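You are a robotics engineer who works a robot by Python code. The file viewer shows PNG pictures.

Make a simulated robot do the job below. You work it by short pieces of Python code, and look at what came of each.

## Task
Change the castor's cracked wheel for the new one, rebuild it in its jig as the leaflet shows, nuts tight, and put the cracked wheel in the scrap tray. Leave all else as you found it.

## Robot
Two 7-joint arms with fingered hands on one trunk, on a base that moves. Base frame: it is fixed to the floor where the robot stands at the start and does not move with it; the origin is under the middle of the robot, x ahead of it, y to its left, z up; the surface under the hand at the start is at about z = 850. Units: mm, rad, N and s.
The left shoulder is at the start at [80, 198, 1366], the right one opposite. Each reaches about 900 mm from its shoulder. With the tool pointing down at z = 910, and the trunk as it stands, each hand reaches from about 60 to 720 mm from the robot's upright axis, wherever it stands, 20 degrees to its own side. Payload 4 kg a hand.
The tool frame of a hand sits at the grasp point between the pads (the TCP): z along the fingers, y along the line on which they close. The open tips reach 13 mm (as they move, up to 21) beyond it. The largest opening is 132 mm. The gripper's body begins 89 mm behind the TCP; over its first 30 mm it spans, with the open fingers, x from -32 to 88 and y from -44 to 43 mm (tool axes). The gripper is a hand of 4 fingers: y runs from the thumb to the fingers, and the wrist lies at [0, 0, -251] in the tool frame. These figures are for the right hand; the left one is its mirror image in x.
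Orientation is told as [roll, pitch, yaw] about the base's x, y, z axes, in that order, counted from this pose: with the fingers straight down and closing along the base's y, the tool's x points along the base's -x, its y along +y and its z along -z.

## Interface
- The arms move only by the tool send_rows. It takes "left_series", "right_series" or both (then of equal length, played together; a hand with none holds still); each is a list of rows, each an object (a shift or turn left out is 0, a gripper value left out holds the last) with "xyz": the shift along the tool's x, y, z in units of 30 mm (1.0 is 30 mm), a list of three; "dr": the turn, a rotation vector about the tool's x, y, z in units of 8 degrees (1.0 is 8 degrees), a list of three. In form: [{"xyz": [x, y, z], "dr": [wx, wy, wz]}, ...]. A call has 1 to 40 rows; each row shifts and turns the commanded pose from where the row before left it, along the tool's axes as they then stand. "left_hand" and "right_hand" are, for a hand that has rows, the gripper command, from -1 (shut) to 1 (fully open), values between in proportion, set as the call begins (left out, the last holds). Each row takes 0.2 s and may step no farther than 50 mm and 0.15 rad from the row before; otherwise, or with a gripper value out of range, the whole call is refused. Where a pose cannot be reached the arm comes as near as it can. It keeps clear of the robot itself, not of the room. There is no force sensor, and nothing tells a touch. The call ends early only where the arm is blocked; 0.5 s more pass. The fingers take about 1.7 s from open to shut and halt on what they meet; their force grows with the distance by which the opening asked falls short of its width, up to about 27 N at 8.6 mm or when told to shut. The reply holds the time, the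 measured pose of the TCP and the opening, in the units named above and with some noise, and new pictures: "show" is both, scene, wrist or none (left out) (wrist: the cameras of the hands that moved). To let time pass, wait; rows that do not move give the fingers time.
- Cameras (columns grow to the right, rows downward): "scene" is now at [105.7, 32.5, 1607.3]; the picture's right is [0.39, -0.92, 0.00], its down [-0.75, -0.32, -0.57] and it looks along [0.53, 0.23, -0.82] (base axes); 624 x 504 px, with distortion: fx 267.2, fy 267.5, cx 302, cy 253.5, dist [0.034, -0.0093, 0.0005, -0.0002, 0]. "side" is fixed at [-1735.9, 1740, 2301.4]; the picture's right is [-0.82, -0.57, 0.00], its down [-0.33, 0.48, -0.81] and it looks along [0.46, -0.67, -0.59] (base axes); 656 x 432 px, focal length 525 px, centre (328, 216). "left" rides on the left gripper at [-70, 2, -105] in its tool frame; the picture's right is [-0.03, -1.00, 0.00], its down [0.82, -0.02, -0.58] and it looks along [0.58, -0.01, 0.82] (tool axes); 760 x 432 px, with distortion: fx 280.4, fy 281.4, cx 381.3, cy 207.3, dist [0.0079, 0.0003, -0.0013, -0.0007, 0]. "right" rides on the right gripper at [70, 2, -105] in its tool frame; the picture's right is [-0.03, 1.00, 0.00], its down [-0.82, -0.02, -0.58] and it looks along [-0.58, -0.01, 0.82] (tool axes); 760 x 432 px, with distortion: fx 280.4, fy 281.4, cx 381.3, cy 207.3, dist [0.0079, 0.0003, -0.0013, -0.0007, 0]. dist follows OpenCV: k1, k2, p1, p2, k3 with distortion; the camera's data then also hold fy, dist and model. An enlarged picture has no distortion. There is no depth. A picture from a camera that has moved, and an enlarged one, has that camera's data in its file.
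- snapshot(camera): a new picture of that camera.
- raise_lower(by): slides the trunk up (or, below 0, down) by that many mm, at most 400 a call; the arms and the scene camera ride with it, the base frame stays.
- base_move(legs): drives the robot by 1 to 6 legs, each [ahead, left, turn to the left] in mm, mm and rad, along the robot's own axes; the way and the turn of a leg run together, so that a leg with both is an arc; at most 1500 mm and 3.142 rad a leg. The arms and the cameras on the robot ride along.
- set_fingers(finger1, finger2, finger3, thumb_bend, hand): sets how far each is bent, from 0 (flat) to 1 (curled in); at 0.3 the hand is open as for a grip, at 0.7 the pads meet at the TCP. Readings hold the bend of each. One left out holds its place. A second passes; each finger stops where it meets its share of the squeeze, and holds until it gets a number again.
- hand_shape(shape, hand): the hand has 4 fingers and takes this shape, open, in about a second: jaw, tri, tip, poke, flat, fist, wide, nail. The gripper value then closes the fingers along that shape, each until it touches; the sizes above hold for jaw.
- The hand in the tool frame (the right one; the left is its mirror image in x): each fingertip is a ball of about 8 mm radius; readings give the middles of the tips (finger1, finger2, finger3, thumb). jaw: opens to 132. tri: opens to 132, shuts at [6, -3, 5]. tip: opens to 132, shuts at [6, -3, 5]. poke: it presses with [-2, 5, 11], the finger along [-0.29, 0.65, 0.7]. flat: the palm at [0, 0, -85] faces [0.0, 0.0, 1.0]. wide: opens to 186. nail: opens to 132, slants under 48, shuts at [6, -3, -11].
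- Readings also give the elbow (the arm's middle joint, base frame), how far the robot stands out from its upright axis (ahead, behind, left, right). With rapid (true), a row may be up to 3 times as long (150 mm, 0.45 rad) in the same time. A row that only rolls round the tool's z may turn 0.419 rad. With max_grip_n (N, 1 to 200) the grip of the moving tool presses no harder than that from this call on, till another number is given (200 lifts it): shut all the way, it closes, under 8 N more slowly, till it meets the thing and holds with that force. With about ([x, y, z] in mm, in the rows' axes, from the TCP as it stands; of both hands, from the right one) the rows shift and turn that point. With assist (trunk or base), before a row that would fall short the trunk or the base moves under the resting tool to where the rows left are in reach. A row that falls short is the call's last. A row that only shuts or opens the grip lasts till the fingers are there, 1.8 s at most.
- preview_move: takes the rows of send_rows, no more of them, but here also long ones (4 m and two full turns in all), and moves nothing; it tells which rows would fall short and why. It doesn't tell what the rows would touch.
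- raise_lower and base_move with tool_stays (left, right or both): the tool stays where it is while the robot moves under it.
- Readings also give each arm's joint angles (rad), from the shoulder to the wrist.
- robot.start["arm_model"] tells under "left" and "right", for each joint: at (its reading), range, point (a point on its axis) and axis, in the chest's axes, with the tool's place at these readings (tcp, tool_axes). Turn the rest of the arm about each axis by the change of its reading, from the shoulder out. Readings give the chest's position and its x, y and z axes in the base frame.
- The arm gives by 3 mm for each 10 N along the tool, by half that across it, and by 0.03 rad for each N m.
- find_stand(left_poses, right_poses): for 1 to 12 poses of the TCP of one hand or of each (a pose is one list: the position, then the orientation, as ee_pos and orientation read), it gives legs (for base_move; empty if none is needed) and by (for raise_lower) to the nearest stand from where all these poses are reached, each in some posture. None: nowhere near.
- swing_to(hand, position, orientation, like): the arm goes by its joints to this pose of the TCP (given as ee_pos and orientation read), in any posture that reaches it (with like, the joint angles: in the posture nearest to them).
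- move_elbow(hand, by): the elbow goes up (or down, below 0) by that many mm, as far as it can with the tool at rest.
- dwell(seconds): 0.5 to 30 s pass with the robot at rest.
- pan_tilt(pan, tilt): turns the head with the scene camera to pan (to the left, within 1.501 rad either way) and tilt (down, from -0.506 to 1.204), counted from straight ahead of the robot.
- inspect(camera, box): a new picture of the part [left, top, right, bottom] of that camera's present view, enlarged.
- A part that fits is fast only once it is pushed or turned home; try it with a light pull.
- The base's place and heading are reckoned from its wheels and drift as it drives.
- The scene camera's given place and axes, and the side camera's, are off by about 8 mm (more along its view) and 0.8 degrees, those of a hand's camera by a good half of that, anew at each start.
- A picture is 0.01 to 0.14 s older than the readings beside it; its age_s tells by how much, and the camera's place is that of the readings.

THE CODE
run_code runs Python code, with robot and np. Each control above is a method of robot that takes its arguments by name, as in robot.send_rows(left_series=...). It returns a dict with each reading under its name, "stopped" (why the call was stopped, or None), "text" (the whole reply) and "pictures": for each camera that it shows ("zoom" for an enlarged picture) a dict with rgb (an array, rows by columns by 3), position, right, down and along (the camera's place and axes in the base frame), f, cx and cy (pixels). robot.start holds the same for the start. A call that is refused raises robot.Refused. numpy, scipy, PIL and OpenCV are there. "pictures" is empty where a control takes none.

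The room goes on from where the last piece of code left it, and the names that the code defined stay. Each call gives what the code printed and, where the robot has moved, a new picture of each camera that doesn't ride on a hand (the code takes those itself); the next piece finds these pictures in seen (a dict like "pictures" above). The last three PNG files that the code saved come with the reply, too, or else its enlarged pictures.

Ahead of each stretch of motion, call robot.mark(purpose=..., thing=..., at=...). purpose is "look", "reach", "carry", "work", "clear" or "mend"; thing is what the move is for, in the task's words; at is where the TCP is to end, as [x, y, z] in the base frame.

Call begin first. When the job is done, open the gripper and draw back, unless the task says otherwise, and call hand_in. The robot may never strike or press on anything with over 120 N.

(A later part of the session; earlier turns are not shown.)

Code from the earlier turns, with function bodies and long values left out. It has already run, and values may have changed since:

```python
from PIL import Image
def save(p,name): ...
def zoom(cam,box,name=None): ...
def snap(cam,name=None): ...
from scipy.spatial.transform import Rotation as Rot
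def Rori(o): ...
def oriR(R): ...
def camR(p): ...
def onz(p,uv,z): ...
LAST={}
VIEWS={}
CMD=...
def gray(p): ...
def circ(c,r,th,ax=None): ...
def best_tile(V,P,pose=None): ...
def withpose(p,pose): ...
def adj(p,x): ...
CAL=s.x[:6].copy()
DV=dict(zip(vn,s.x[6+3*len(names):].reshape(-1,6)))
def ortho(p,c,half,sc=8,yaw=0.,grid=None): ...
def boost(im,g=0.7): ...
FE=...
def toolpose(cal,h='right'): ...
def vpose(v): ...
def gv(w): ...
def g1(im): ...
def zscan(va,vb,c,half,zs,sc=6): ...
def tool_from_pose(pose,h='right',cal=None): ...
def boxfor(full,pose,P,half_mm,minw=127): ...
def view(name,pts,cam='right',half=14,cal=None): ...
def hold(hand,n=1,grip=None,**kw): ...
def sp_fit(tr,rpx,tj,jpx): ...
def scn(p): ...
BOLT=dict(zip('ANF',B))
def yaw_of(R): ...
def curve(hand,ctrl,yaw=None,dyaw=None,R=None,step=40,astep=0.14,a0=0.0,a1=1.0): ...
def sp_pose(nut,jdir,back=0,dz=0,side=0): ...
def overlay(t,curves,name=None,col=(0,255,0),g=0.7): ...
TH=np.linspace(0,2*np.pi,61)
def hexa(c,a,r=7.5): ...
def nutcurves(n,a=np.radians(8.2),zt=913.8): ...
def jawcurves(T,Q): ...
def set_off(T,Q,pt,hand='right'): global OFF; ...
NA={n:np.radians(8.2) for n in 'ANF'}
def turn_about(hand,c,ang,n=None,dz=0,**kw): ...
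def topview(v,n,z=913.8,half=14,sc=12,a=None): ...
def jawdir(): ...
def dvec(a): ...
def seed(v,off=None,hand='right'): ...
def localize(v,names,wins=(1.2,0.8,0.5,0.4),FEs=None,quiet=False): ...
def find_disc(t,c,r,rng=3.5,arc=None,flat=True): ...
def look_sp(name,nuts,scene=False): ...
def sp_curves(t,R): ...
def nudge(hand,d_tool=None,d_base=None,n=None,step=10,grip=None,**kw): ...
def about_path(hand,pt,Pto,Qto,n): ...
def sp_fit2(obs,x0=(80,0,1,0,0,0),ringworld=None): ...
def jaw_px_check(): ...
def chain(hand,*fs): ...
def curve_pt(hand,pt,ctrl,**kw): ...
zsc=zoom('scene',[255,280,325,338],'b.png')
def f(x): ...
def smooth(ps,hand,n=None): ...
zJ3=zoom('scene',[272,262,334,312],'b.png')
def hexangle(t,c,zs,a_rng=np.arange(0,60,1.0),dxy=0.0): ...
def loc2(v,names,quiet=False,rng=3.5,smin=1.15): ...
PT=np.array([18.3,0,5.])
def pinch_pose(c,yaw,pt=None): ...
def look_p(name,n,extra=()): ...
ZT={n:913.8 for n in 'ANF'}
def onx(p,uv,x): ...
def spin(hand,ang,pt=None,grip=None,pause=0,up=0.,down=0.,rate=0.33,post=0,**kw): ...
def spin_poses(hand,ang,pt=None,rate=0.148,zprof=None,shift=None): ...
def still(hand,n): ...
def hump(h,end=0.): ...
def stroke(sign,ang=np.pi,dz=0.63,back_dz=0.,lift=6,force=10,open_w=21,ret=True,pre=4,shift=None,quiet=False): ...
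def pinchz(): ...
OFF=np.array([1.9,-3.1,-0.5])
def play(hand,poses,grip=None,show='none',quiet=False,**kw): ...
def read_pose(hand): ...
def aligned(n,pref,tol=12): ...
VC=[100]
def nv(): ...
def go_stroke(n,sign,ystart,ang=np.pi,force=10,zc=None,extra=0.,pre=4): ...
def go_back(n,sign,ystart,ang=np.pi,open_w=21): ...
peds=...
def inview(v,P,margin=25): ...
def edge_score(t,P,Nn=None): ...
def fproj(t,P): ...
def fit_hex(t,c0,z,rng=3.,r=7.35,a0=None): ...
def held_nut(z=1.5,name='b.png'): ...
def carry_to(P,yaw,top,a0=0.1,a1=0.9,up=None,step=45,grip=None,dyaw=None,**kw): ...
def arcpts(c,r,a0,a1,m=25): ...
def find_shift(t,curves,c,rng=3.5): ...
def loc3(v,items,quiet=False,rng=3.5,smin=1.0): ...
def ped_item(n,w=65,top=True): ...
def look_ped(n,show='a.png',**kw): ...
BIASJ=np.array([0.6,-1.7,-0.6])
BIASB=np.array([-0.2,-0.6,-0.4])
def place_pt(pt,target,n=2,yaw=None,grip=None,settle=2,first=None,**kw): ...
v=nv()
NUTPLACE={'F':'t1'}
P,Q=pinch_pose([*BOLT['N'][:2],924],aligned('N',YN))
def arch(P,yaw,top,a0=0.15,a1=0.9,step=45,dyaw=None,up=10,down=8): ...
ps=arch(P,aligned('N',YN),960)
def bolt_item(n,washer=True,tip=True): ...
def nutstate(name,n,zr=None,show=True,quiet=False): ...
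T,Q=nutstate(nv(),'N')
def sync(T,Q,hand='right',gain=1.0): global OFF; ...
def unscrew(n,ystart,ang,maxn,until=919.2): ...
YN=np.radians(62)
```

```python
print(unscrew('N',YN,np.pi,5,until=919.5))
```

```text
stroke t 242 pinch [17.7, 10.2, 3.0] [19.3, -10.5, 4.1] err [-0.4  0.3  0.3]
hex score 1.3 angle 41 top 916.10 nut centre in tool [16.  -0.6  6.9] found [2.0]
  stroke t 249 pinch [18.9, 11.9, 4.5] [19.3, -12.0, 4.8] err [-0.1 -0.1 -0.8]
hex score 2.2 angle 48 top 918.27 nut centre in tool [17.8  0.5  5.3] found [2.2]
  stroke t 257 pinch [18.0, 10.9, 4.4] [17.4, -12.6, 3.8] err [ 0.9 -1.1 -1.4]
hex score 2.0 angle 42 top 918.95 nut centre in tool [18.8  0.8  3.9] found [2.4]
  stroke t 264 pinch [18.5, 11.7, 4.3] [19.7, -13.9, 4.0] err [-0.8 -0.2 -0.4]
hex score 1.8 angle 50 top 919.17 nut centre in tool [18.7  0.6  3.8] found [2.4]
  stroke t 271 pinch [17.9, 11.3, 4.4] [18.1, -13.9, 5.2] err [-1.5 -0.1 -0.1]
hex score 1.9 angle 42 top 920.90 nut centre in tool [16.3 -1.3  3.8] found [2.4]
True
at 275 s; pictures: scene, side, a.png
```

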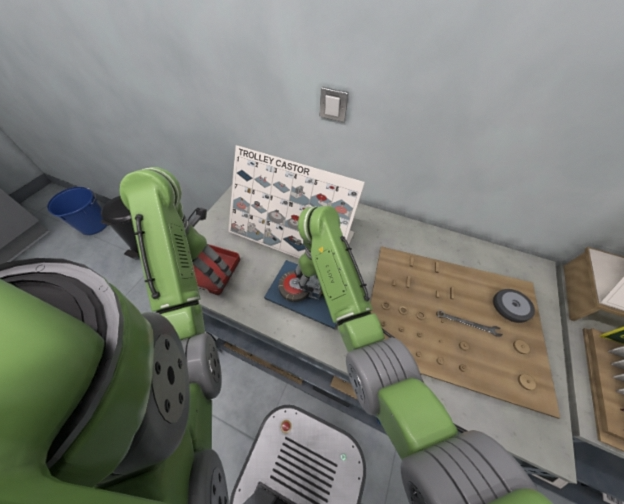

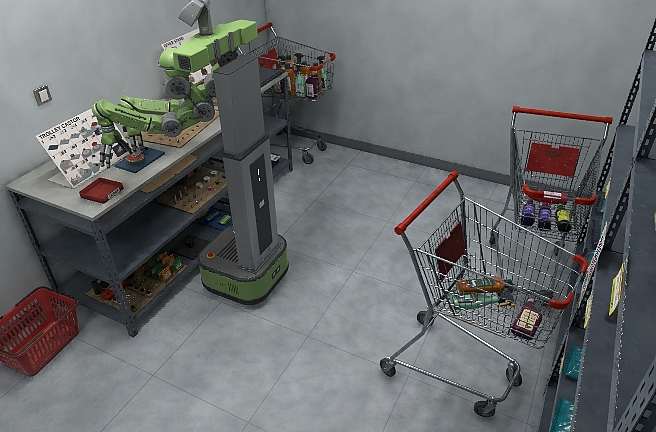

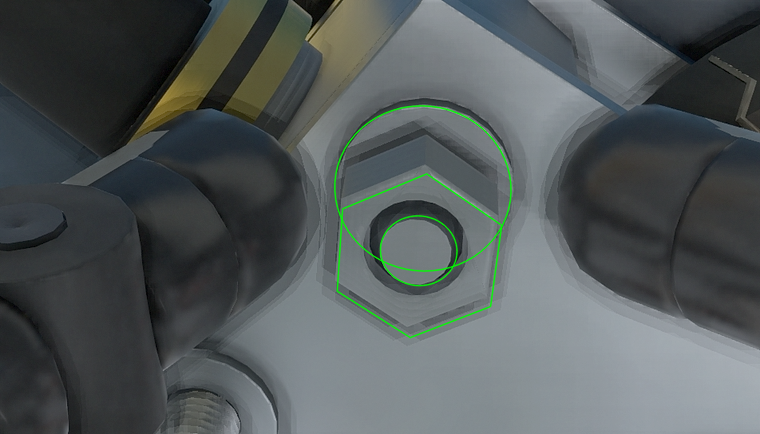

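```python
ZT['N']=919.7
def last_stroke(n,ystart,ang):
    r=go_stroke(n,+1,ystart,ang,force=8,pre=6)
    z1_=zoom('right',[320,115,447,187])
    r=nudge('right',d_base=[0,0,3.5],n=2); print(r['right_fingertips'])
    z2_=zoom('right',[320,115,447,187])
    Image.fromarray(boost(np.hstack([z1_['rgb'][:,120:560],z2_['rgb'][:,120:560]]))).save('a.png')
last_stroke('N',np.radians(64),np.radians(120))
```

```text
stroke t 278 pinch [18.2, 11.0, 5.5] [19.4, -13.2, 4.1] err [-1.2  2.6  0.6]
t 278.6 r [525.1 267.  924.6] err [-1.5  2.2 -0.4] rot [2. 4. 0.] w 5.9 j7 -1.36  
[[18.2, 11.0, 5.5], [-17.5, 5.5, 5.2], [-18.3, -5.0, 4.9], [18.9, -14.2, 4.7]]
at 279 s; pictures: scene, side, a.png
```

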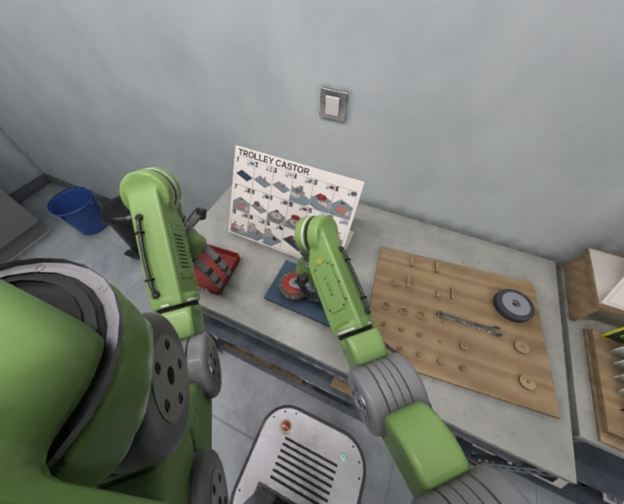

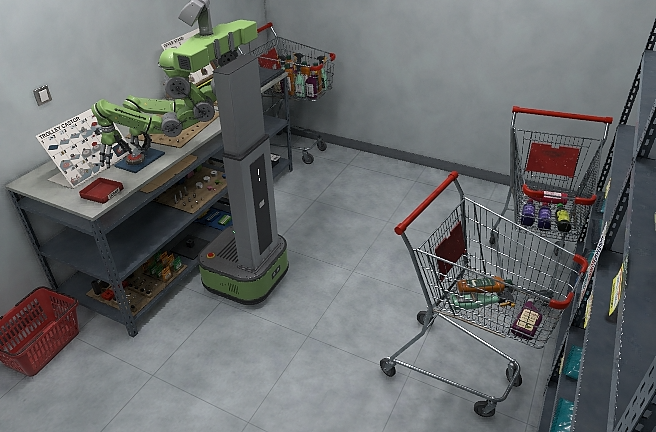

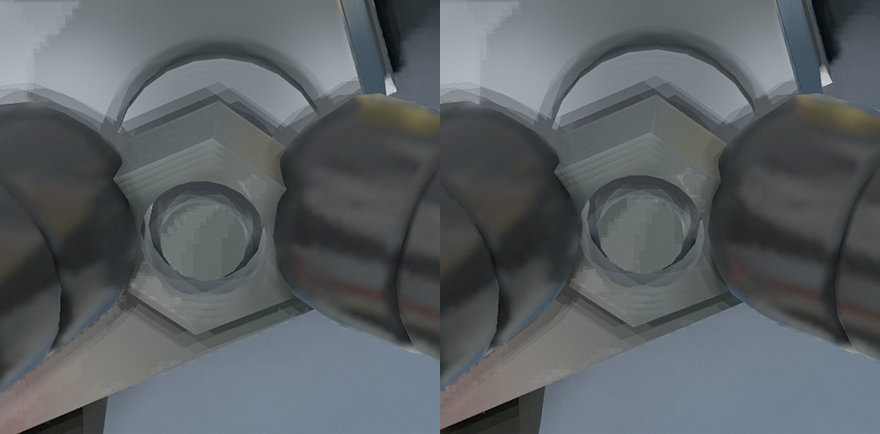

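```python
def more_turn(n,ang,down=2.5):
    ps=chain('right',lambda:[(CMD['right'][0]-[0,0,down],CMD['right'][1])],lambda:spin_poses('right',ang,rate=0.3,zprof=lambda a:1.25*ang/2/np.pi*a))
    r=play('right',ps,rapid=True); ZT[n]+=1.25*ang/2/np.pi; NA[n]+=ang
    z1_=zoom('right',[320,115,447,187])
    r=nudge('right',d_base=[0,0,3],n=2); print(r['right_fingertips'])
    z2_=zoom('right',[320,115,447,187])
    Image.fromarray(boost(np.hstack([z1_['rgb'][:,120:560],z2_['rgb'][:,120:560]]))).save('a.png')
more_turn('N',np.radians(75),down=3)
```

```text
t 280.4 r [537.9 248.2 923.1] err [0.3 2.8 0.9] rot [-2.  1.  1.] w 5.8 j7 -2.667  
t 281.2 r [537.5 248.1 925.1] err [-0.1  2.7 -0.1] rot [-4.  3. -2.] w 5.2 j7 -2.669  
[[18.2, 11.0, 5.5], [-17.5, 5.5, 5.2], [-18.3, -5.0, 4.9], [19.4, -13.5, 4.3]]
at 281 s; pictures: scene, side, a.png
```

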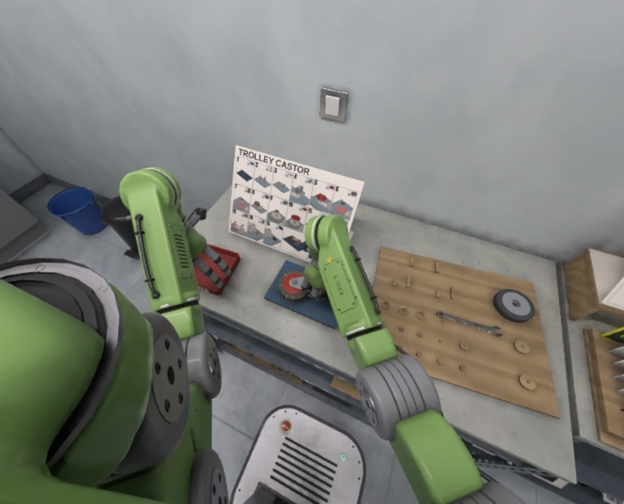

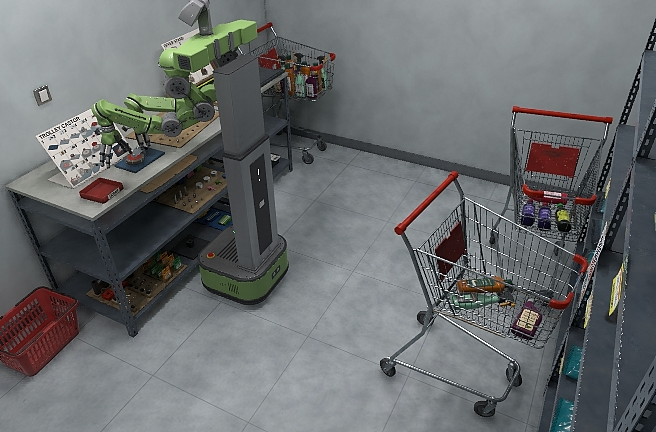

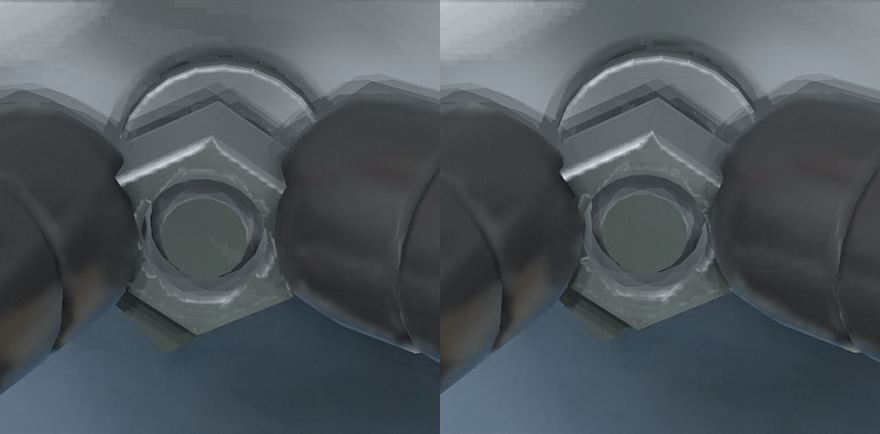

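```python
ZT['N']=919.5
r=go_back('N',+1,YN,ang=yaw_of(CMD['right'][1])%(2*np.pi)-np.radians(64))
T,Q=nutstate(nv(),'N',quiet=True,zr=np.arange(918.5,920,.15)); sync(T,Q)
r=go_stroke('N',+1,YN,np.pi,force=8); r=go_back('N',+1,YN)
T,Q=nutstate(nv(),'N',quiet=True,zr=np.arange(919,920.5,.15)); sync(T,Q,gain=0.7)
last_stroke('N',np.radians(62),np.radians(175))
```

```text
hex score 1.3 angle 55 top 920.10 nut centre in tool [19.1  0.3  4.7] found [2.2]
  stroke t 289 pinch [18.4, 12.1, 4.6] [19.0, -12.6, 5.2] err [-1.4  0.8 -0.5]
hex score 2.1 angle 47 top 920.45 nut centre in tool [18.  -1.1  5.1] found [2.3]
  stroke t 296 pinch [17.8, 10.9, 6.1] [19.1, -13.9, 4.6] err [-0.1  2.7 -0.1]
t 296.6 r [530.6 250.5 925.2] err [-1.2  1.2 -0.7] rot [-1. -1.  0.] w 5.5 j7 -2.293  
[[17.8, 10.9, 6.1], [-17.0, 4.7, 3.4], [-17.8, -5.8, 4.4], [19.1, -13.9, 4.6]]
at 297 s; pictures: scene, side, a.png
```

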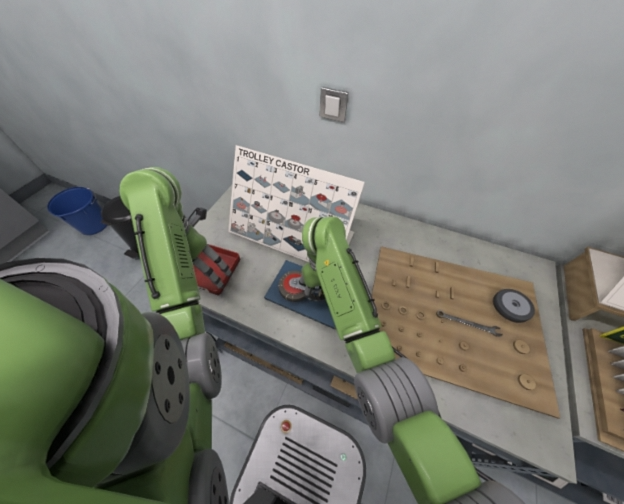

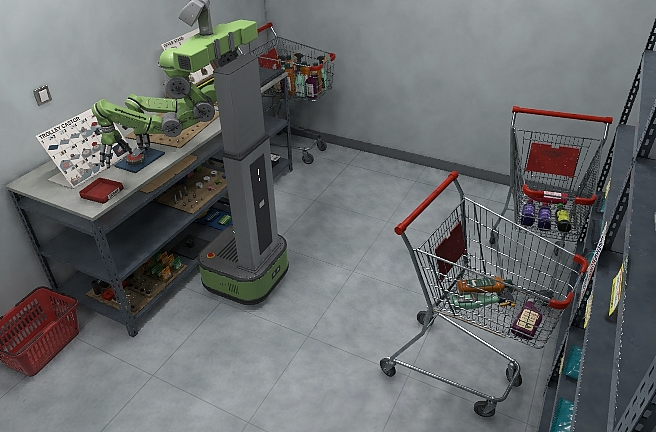

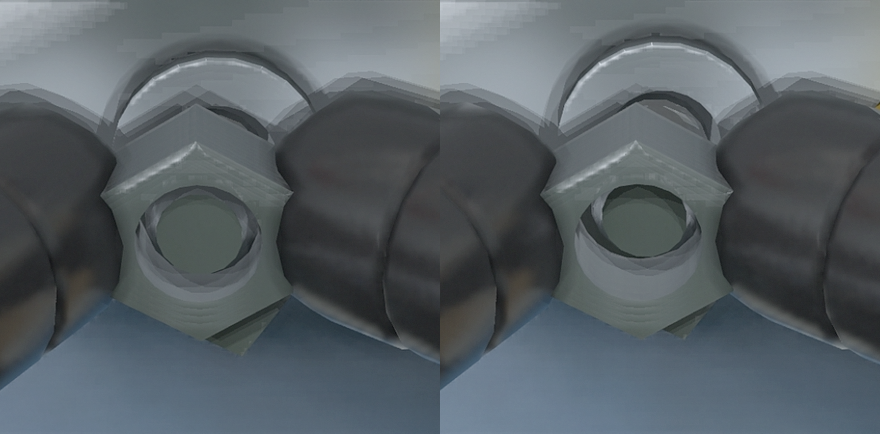

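```python
def resync(hand='right',gain=0.6):
    T,Q=read_pose(hand); sync(T,Q,hand,gain)
HN=held_nut(1.5,None); resync()
ypl=np.radians(130); Q=Rori([0,0,ypl]); Pp=np.array([*peds['t2'],869.8])-Q@HN
robot.mark(purpose='carry',thing='near nut to its pedestal',at=Pp.tolist())
ps=arch(Pp+[0,0,9],ypl,945,up=10,down=8)
r=play('right',ps+[ps[-1]]*3)
BIAS=BIASB; T,Q=look_ped('t2'); HN=held_nut(1.5); print(T+Q@HN-[*peds['t2'],869.8])
```

```text
held nut top [18.3  -0.75  1.5 ] angle 1 score 1.5
t 300.7 r [516.7   7.2 884.3] err [0.5 0.4 0.8] rot [-3.  0.  5.] w 5.5 j7 -1.239  
w125 TCP [514.31   7.24 883.2 ] off [-1.85  0.41 -0.35] bias [ 0.06 -0.62 -0.46] res [('t2', 1.4, [-0.1, -0.1])]
held nut top [21.1  -1.75  1.5 ] angle 1 score 1.8
[ 0.77 -1.07  8.75]
at 301 s; pictures: scene, side, a.png, b.png
```

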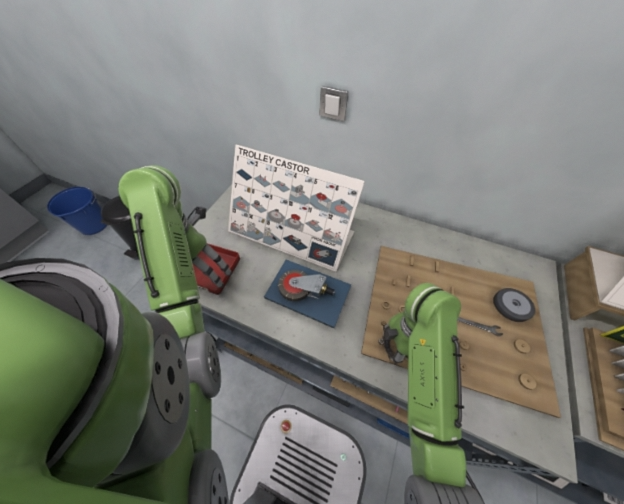

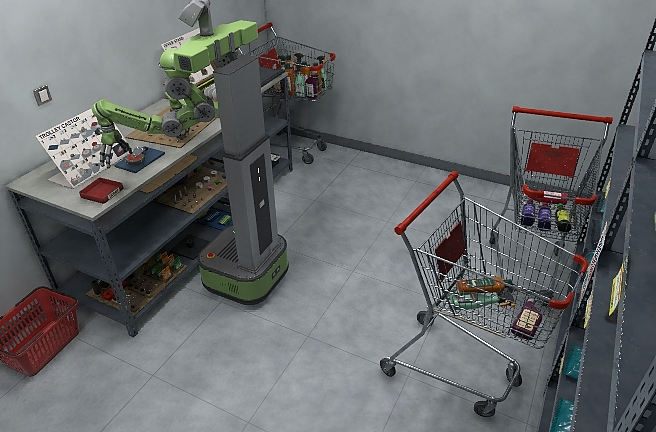

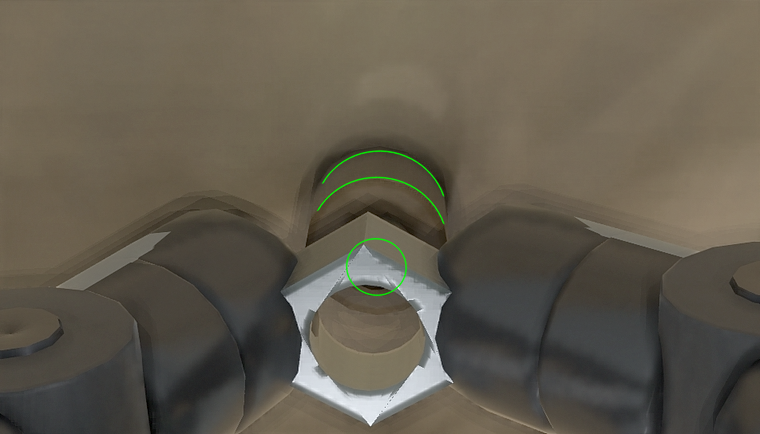

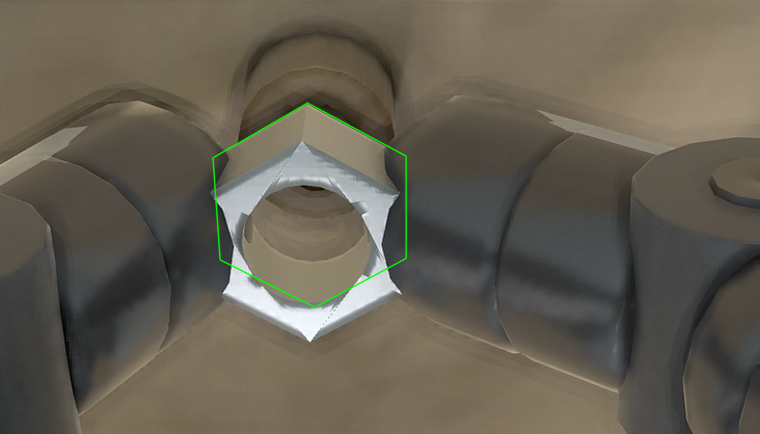

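```python
def held_nut(z=1.5,name='b.png',x0=18.3):
    zz=zoom('right',[320,115,447,187]); t=withpose(zz,toolpose(CAL)); s=np.linspace(0.1,0.85,9)[:,None]
    def pts(a):
        V=hexa([0,0,0],a,7.4); E=[V[i]*(1-s)+V[j]*s for i,j in ((0,1),(0,5),(3,2),(3,4))]
        return np.stack(E+[E[0]+[0,0,5.9],E[1]+[0,0,5.9]])
    best=(-1,); c=np.array([x0,0.]); angs=np.radians(np.arange(-15,15.1,3))
    for st,rg in ((0.2,3.6),(0.05,0.25)):
        g=np.arange(-rg,rg+1e-6,st); S=np.stack(np.meshgrid(g,g),-1).reshape(-1,2)+c; S=np.c_[S,np.full(len(S),z)]
        for a in angs:
            sc=edge_score(t,pts(a)[None]+S[:,None,None,:]).mean((1,2)); k=np.argmax(sc)
            if sc[k]>best[0]: best=(sc[k],S[k],a)
        c=best[1][:2]; angs=best[2]+np.radians(np.arange(-3,3.1,1))
    if name: overlay(t,list(pts(best[2])+best[1]),name)
    print('held nut top',best[1],'angle %.0f score %.1f'%(np.degrees(best[2]),best[0])); return best[1]+[0,0,3.25]
HN=held_nut(1.5); e=T+Q@HN-[*peds['t2'],869.8]; print(e)
sync(T,Q)
r=place_pt(HN,[*peds['t2'],869.8+6.5],n=1,settle=2)
T,Q=look_ped('t2'); e=T+Q@HN-[*peds['t2'],869.8]; print(e)
```

```text
held nut top [18.8 -2.2  1.5] angle 0 score 2.3
[-0.37  0.98  8.74]
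t 301.4 r [516.7   6.4 881.8] err [2.  0.2 0.8] rot [3. 8. 4.] w 5.9 j7 -1.243  
w126 TCP [514.99   6.74 881.  ] off [ 0.3   0.5  -0.05] bias [ 1.55 -1.76 -1.58] res [('t2', 1.5, [-0.1, -0.2])]
[0.3  0.54 6.35]
at 301 s; pictures: scene, side, b.png, a.png
```

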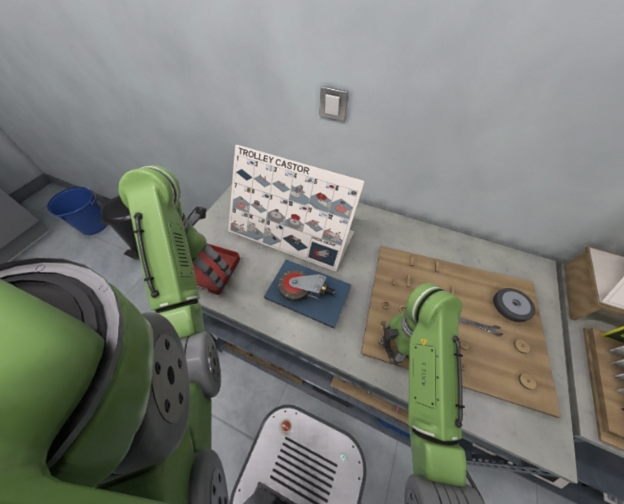

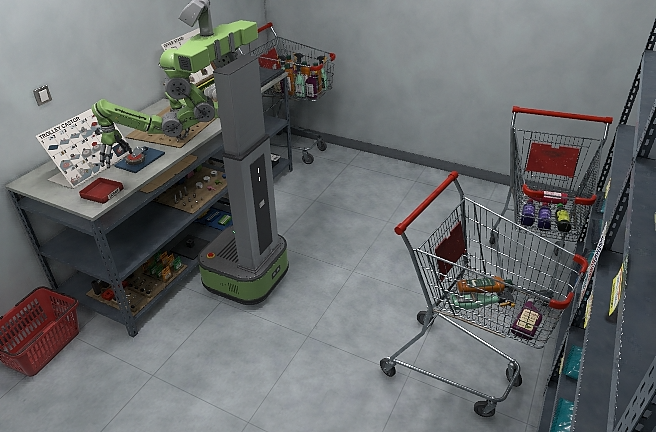

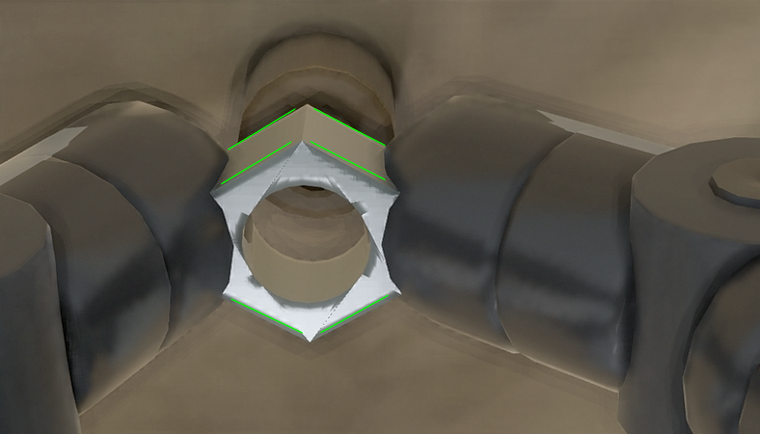

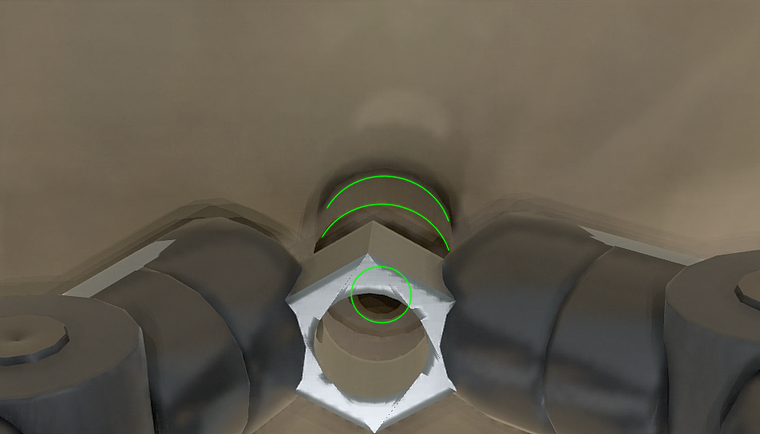

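```python
sync(T,Q,gain=0.6)
r=place_pt(HN,[*peds['t2'],869.8+0.2],n=2,settle=0)
robot.mark(purpose='reach',thing='axle nut',at=[543,321,920])
r=play('right',still('right',2),grip=gv(21))
v=nv(); view(v,[FE['t2'][0]],half=16); save(VIEWS[v]['tiles'][0],'b.png')
NUTPLACE['N']='t2'
NA['A']=np.radians(33); ZT['A']=913.9
P,Q=pinch_pose([*BOLT['A'][:2],923],np.radians(-27))
ps=arch(P,np.radians(-27),962)
r=play('right',ps+[ps[-1]]*2)
BIAS=BIASJ; T,Q=nutstate(nv(),'A')
```

```text
t 302.4 r [515.9   5.5 875.4] err [ 1.2 -0.7  0.7] rot [ 7. -1.  2.] w 5.9 j7 -1.215  
t 304.1 r [516.5   3.5 877. ] err [ 1.8 -2.7  2.3] rot [ 8. -1. -0.] w 21.7 j7 -1.218  
t 310.0 r [544.2 319.2 930.2] err [ 1.5 -1.8  2.2] rot [-0. -4. -2.] w 21.2 j7 2.168  
w128 TCP [543.71 318.17 931.13] off [ 0.99 -2.86  3.13] bias [ 0.41 -2.1  -0.59] res [('bA', 2.5, [-0.1, 0.0])]
hex score 2.6 angle 32 top 915.00 nut centre in tool [20.6  2.  19.3] found [2.5]
at 310 s; pictures: scene, side, b.png, a.png
```

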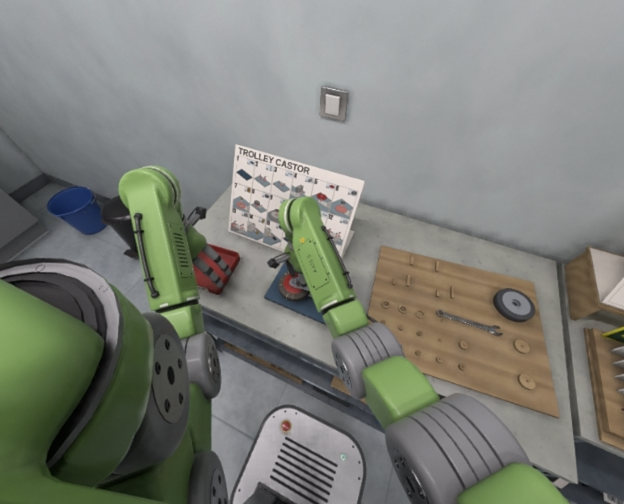

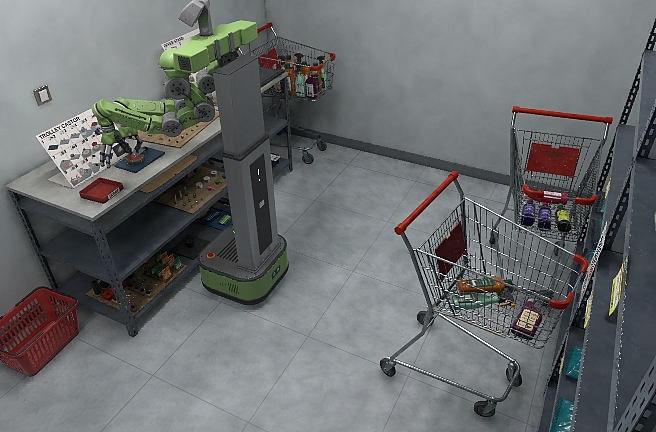

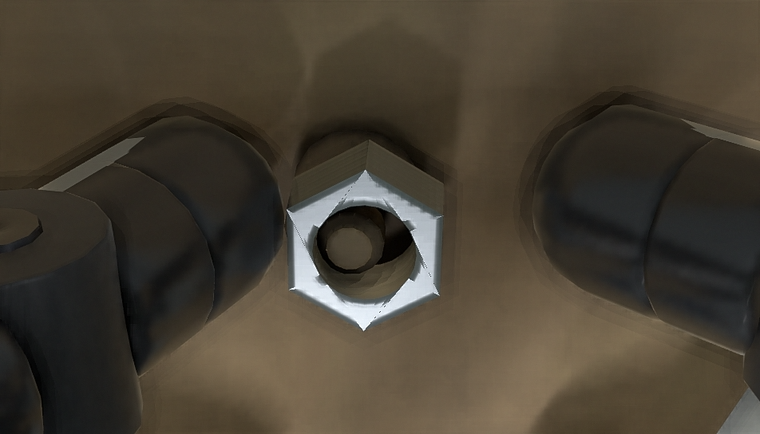

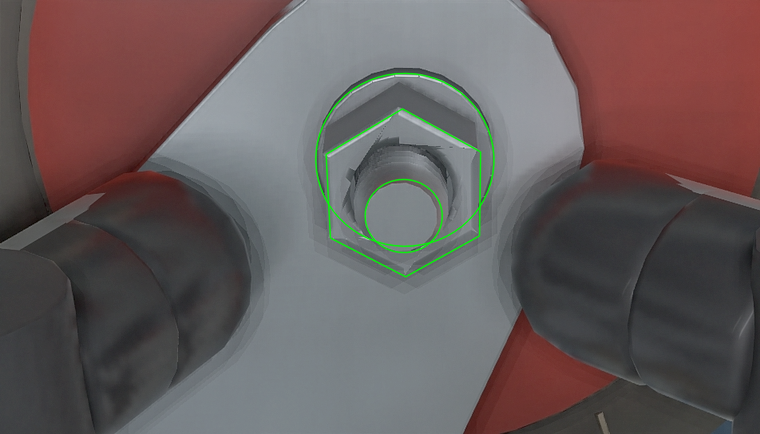

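```python
sync(T,Q,gain=0.8); ZT['A']=914.3
robot.mark(purpose='work',thing='unscrew the axle nut',at=pinch_pose([*BOLT['A'][:2],914.7],np.radians(-28))[0].tolist())
r=place_pt(PT,[*BOLT['A'][:2],914.7],n=2,settle=0,first=-1)
r=go_stroke('A',+1,np.radians(-28),np.radians(276),force=8,zc=914.7,pre=5)
z1_=zoom('right',[320,115,447,187],'b.png')
r=go_back('A',+1,None,ang=np.radians(300))
T,Q=nutstate(nv(),'A',quiet=True); sync(T,Q,gain=0.7); print(LAST['right_joint angles'])
```

```text
t 310.9 r [544.6 323.3 920. ] err [1.9 2.4 0.3] rot [5. 1. 0.] w 21.4 j7 2.211  
  stroke t 316 pinch [18.3, 3.9, 2.4] [19.4, -6.6, 2.9] err [1.7 0.7 2. ]
hex score 2.2 angle 31 top 914.56 nut centre in tool [17.2 -1.9  8.6] found [2.3]
[-0.785, 0.745, -0.021, 1.065, 2.346, 2.234, 2.62]
at 322 s; pictures: scene, side, b.png, a.png
```

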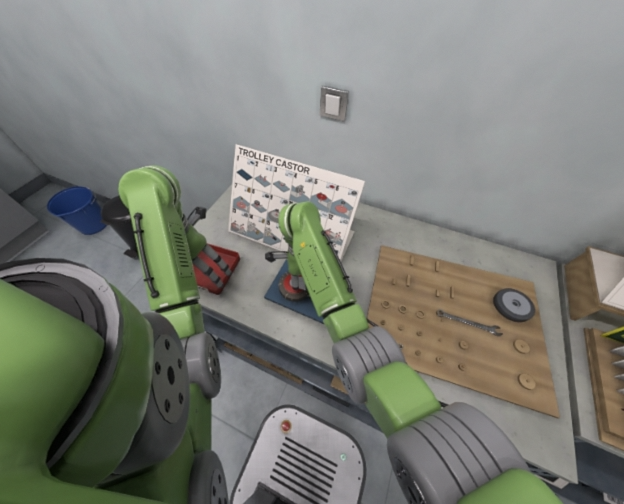

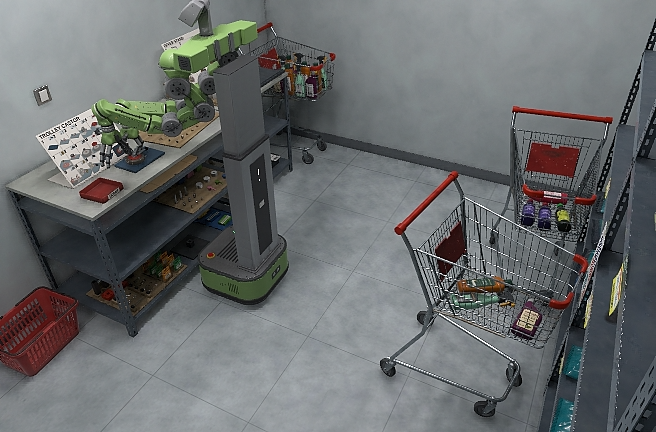

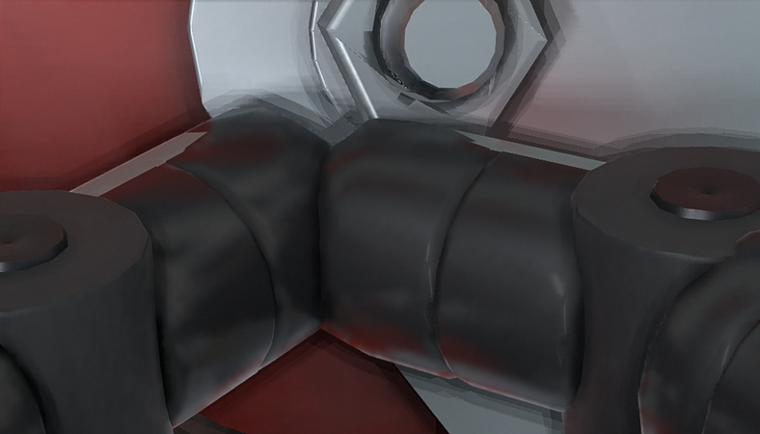

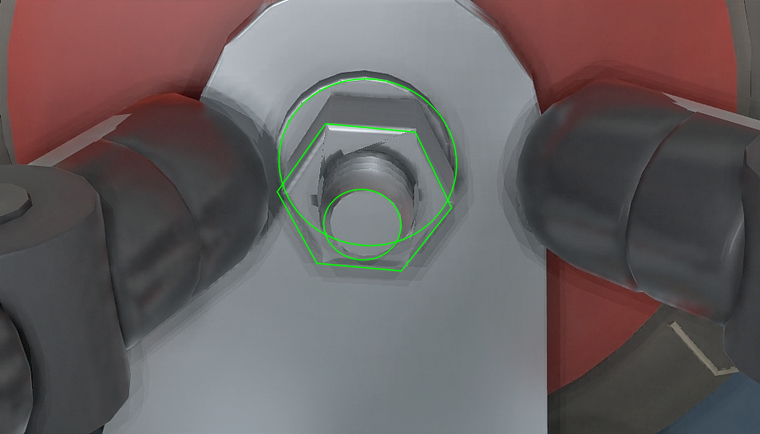

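```python
T_,Q_=tool_from_pose(adj(z1_,CAL)); print('at stroke end',T_,np.degrees(oriR(Q_)),'pinch pt',T_+Q_@PT,'bolt',BOLT['A'],z1_['age_s'])
v='w%d'%VC[0]; print('now',tool_from_pose(vpose(v)),'bias',camR(VIEWS[v]['full'])@DV[v][:3]); print(CMD['right'][0],np.degrees(oriR(CMD['right'][1])))
full=snap('right','a.png')
zs_=scn(zoom('scene',[255,255,355,335])); overlay(zs_,sum([nutcurves(n,NA[n],ZT[n]) for n in 'ANF'],[])+[np.array([[600.25,415.76,864],[631.1,187.8,864],[480.7,166.9,864]])],'b.png');
```

```text
at stroke end [519.25 314.78 922.41] [  -0.32    0.17 -111.23] pinch pt [525.86 331.86 917.46] bolt [526.41 329.33 919.5 ] 0.097
now (array([538.61, 316.98, 919.84]), array([[-0.62,  0.79, -0.  ],
       [ 0.79,  0.62,  0.  ],
       [ 0.  , -0.  , -1.  ]])) bias [ 1.87  0.01 -0.95]
[538.33 316.36 919.71] [ -0.07   0.12 -51.88]
at 322 s; pictures: a.png, b.png
```

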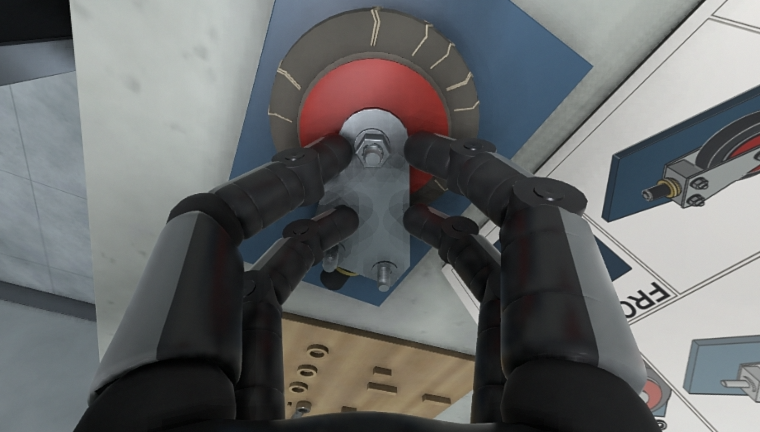

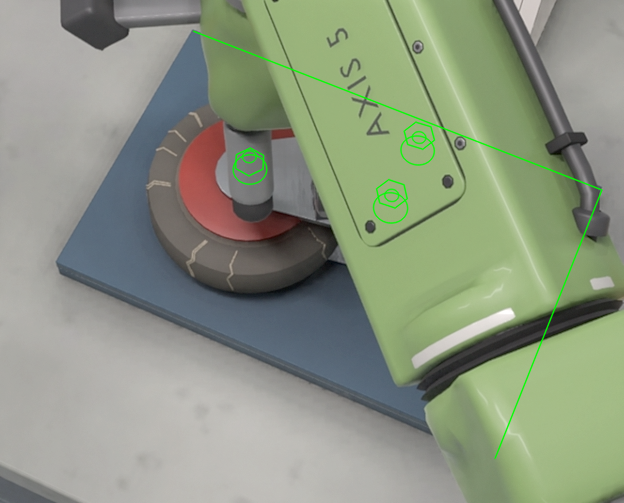

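```python
print('near-left now',onz(zs_,(57,263),864),'before',onz(scn(zsc),(88,150),864),'far-left now',onz(zs_,(194,31),864))
v=nv(); view(v,[BOLT['A'],BOLT['F'],FE['r1'][0],FE['r2'][0]],half=25)
T,Q=loc2(v,['r1','r2'],smin=0.8); pose=vpose(v)
ims=[overlay(withpose(VIEWS[v]['tiles'][i],pose),sum([nutcurves(n,NA[n],ZT[n]) for n in 'ANF'],[])+[circ(FE[k][0],11.9,TH) for k in('r1','r2')]) for i in range(3)]
Image.fromarray(np.vstack(ims)).save('a.png')
print(LAST['robot x, y, heading'],LAST['chest position'],LAST['chest axes'])
```

```text
near-left now [451.76 394.16 864.  ] before [452.03 394.31 864.  ] far-left now [600.4  415.09 864.  ]
w130 TCP [537.24 314.56 921.01] off [-1.09 -1.8   1.3 ] rot [-2.  0.  0.] bias [ 0.46 -2.11  0.04] res [('r1', 2.1, [-1.1, -0.2]), ('r2', 2.2, [0.9, 0.6])]
[96.3, 46.6, 0.158] [98.9, 49.9, 1367.9] [[0.9876, 0.1569, -0.0018], [-0.1569, 0.9876, -0.0017], [0.0015, 0.0019, 1.0]]
at 322 s; pictures: a.png
```

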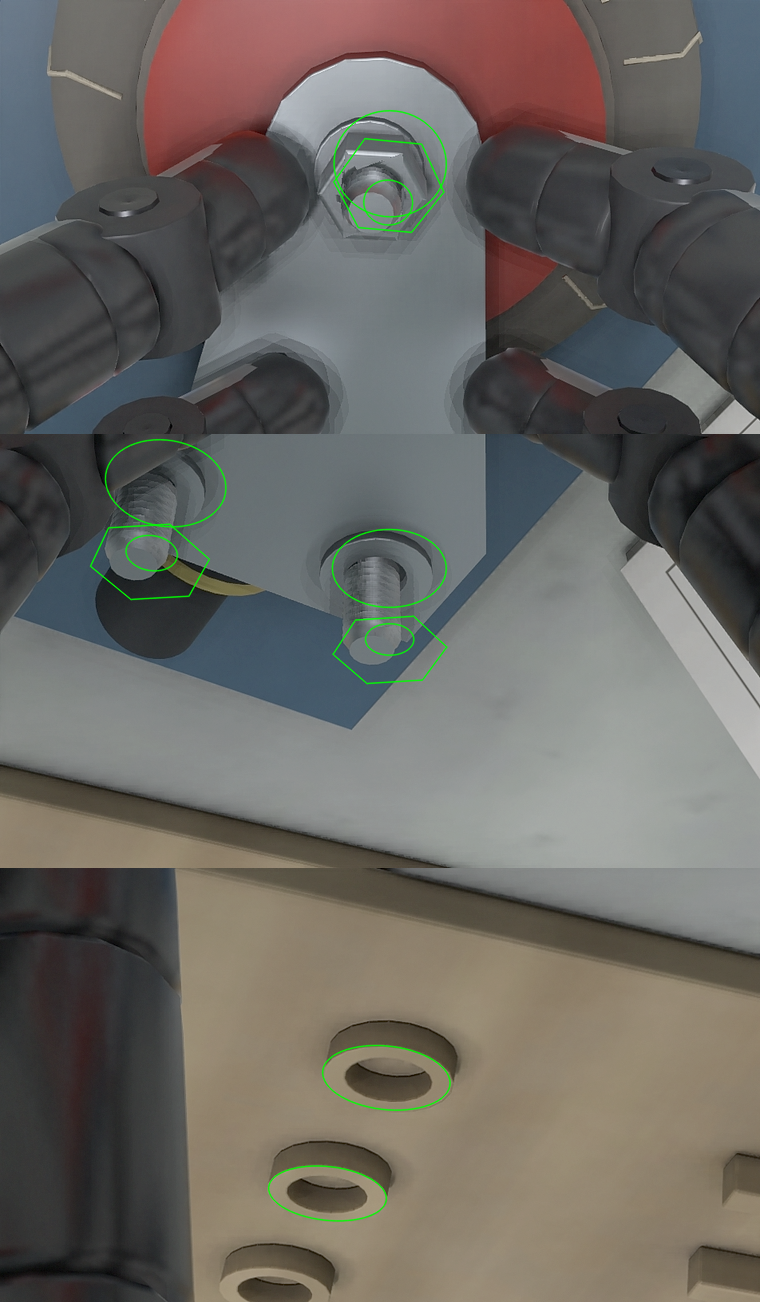

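```python
zn=scn(zoom('scene',[258,258,330,316]))
A_=ortho(scn(zJ3),[520,340,898],70,5); B_=ortho(zn,[520,340,898],70,5)
mix=np.dstack([g1(A_),g1(B_),g1(B_)]).astype(np.uint8)
Image.fromarray(boost(np.hstack([B_,mix]))).save('a.png')
zoom('side',[115,135,175,175],'b.png');
```

```text
at 322 s; pictures: a.png, b.png
```

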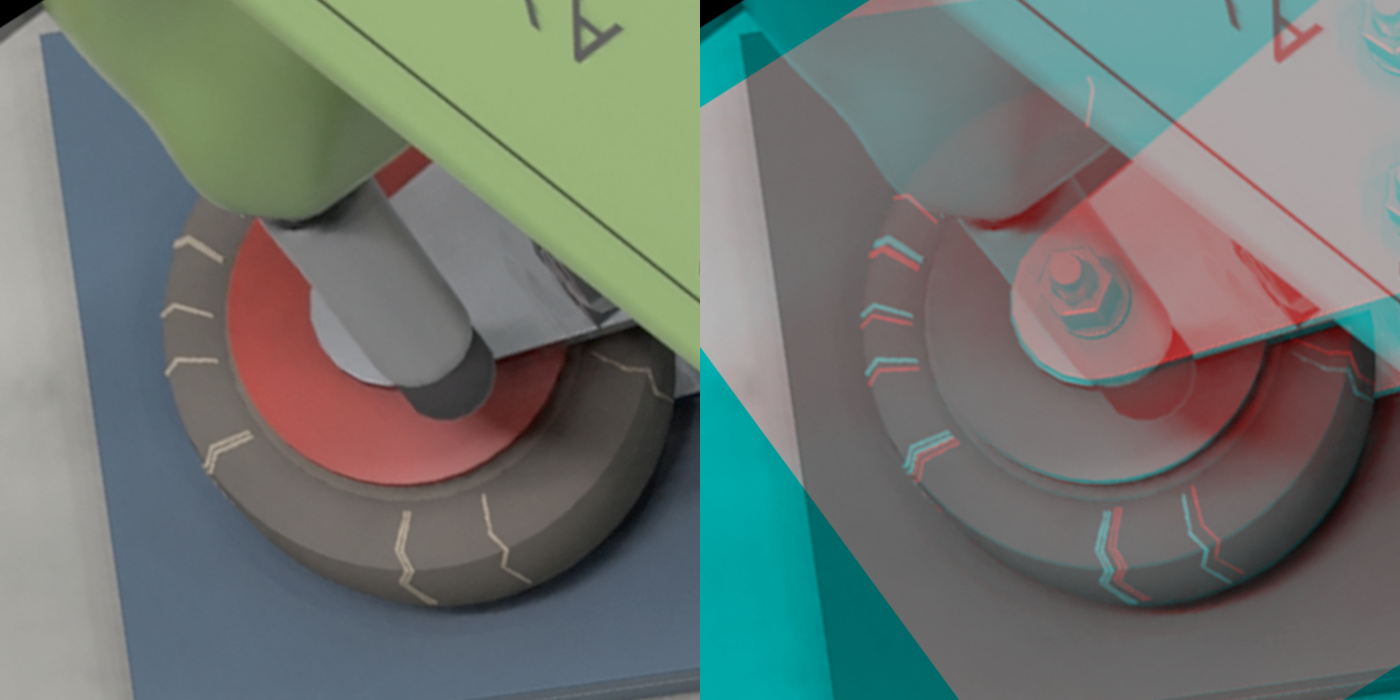

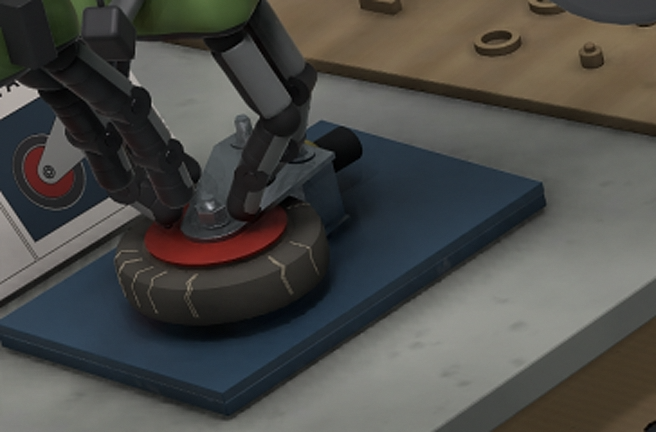

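```python
T,Q=nutstate(nv(),'A',quiet=True,show=False); sync(T,Q); ZT['A']=914.3
robot.mark(purpose='mend',thing='axle nut',at=pinch_pose([*BOLT['A'][:2],914.5],np.radians(-29))[0].tolist())
yw=np.radians(-29); c0=CMD['right'][0]+CMD['right'][1]@PT
ps=spin_poses('right',yw-yaw_of(CMD['right'][1]),shift=np.array([*BOLT['A'][:2],914.6])-c0)
r=play('right',ps+[ps[-1]]*2)
T,Q=nutstate(nv(),'A',quiet=True)
```

```text
hex score 2.2 angle 31 top 914.61 nut centre in tool [17.2 -1.9  8.5] found [2.3]
t 322.8 r [543.9 320.1 919.7] err [ 1.5 -0.3  0.2] rot [0. 1. 0.] w 20.8 j7 2.239  
hex score 1.8 angle 35 top 916.15 nut centre in tool [19.1 -0.6  7.9] found [2.2]
at 323 s; pictures: scene, side, a.png
```

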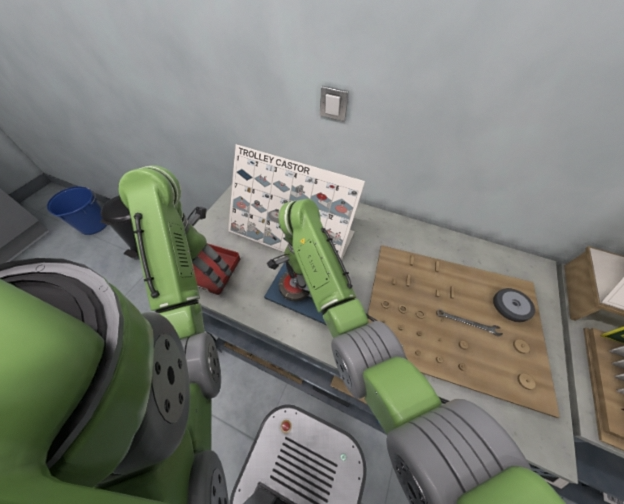

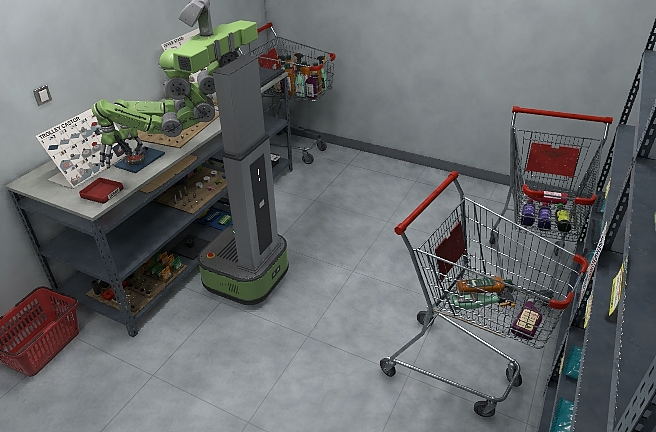

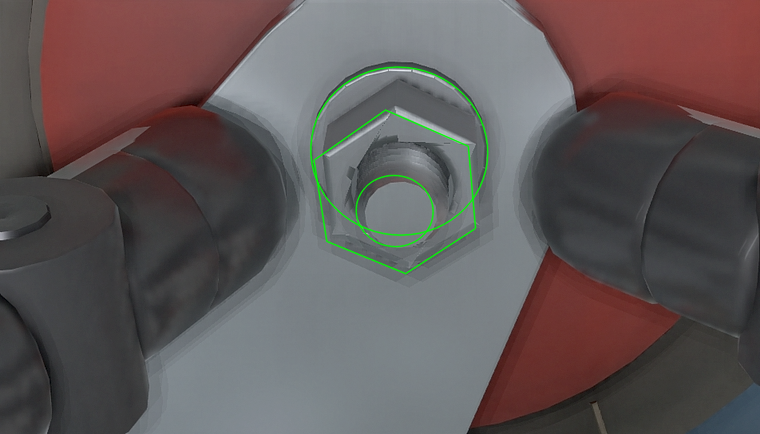

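```python
print(T,Q@PT+T); ZT['A']=914.3
p,R=CMD['right']; P=p+R@[0.6,0,0.9]
r=play('right',[(P,R)]*7,grip=-1,max_grip_n=12); print(r['right_fingertips'])
z1_=zoom('right',[320,115,447,187])
r=play('right',spin_poses('right',np.radians(45),rate=0.14)); print(r['right_fingertips'])
z2_=zoom('right',[320,115,447,187])
Image.fromarray(boost(np.hstack([z1_['rgb'][:,120:560],z2_['rgb'][:,120:560]]))).save('a.png')
```

```text
[543.42 320.61 920.73] [527.39 329.49 915.82]
t 324.7 r [542.6 320.8 919.5] err [0.7 0.1 0.9] rot [ 2. -0.  0.] w 7.3 j7 2.243  
[[18.4, 11.9, 4.0], [-17.7, 6.1, 3.7], [-17.6, -3.3, 3.1], [18.6, -11.1, 5.3]]
t 326.6 r [541.6 335.8 920.9] err [-1.9  1.1  2.3] rot [1. 9. 8.] w 4.1 j7 1.508  
[[17.4, 4.0, -0.2], [-18.1, 6.3, 4.3], [-17.6, -1.4, 1.8], [19.5, -6.2, 2.8]]
at 327 s; pictures: scene, side, a.png
```

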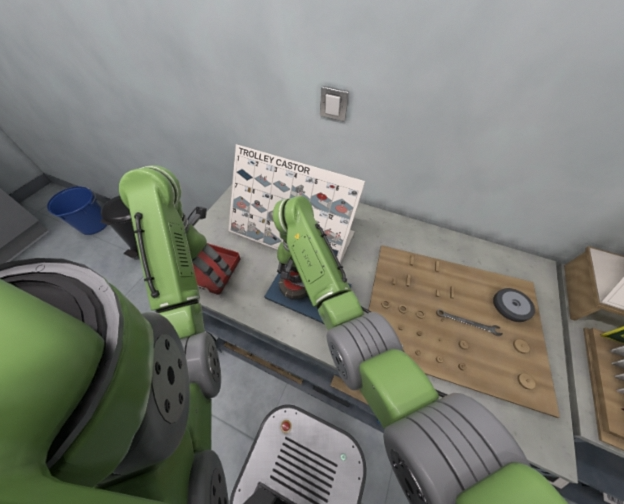

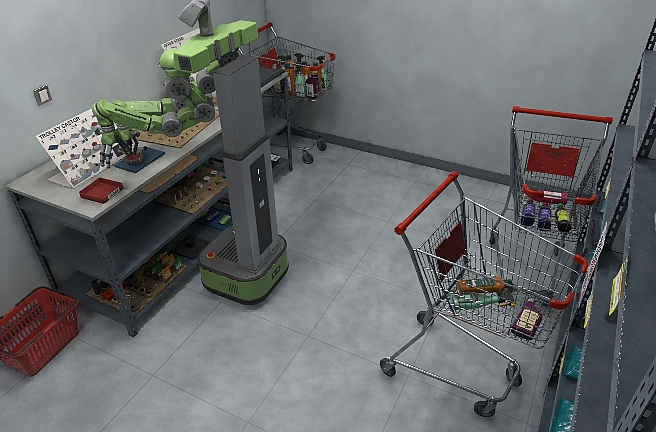

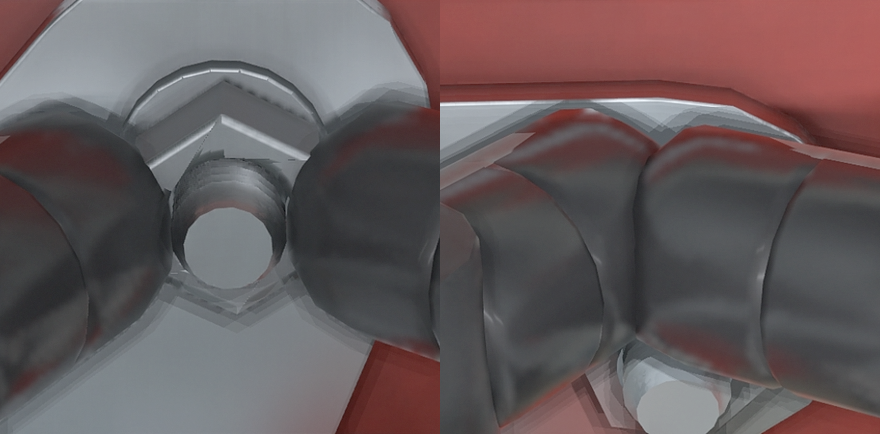

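```python
snap('right','a.png'); zoom('side',[115,135,175,175],'b.png'); zn=scn(zoom('scene',[258,258,350,332]))
overlay(zn,[circ([*BOLT['A'][:2],900.],33.3,TH),np.array([[452,394.3,864],[600.25,415.76,864],[631.1,187.8,864],[480.7,166.9,864],[452,394.3,864]])],'c.png');
```

```text
at 327 s; pictures: a.png, b.png, c.png
```

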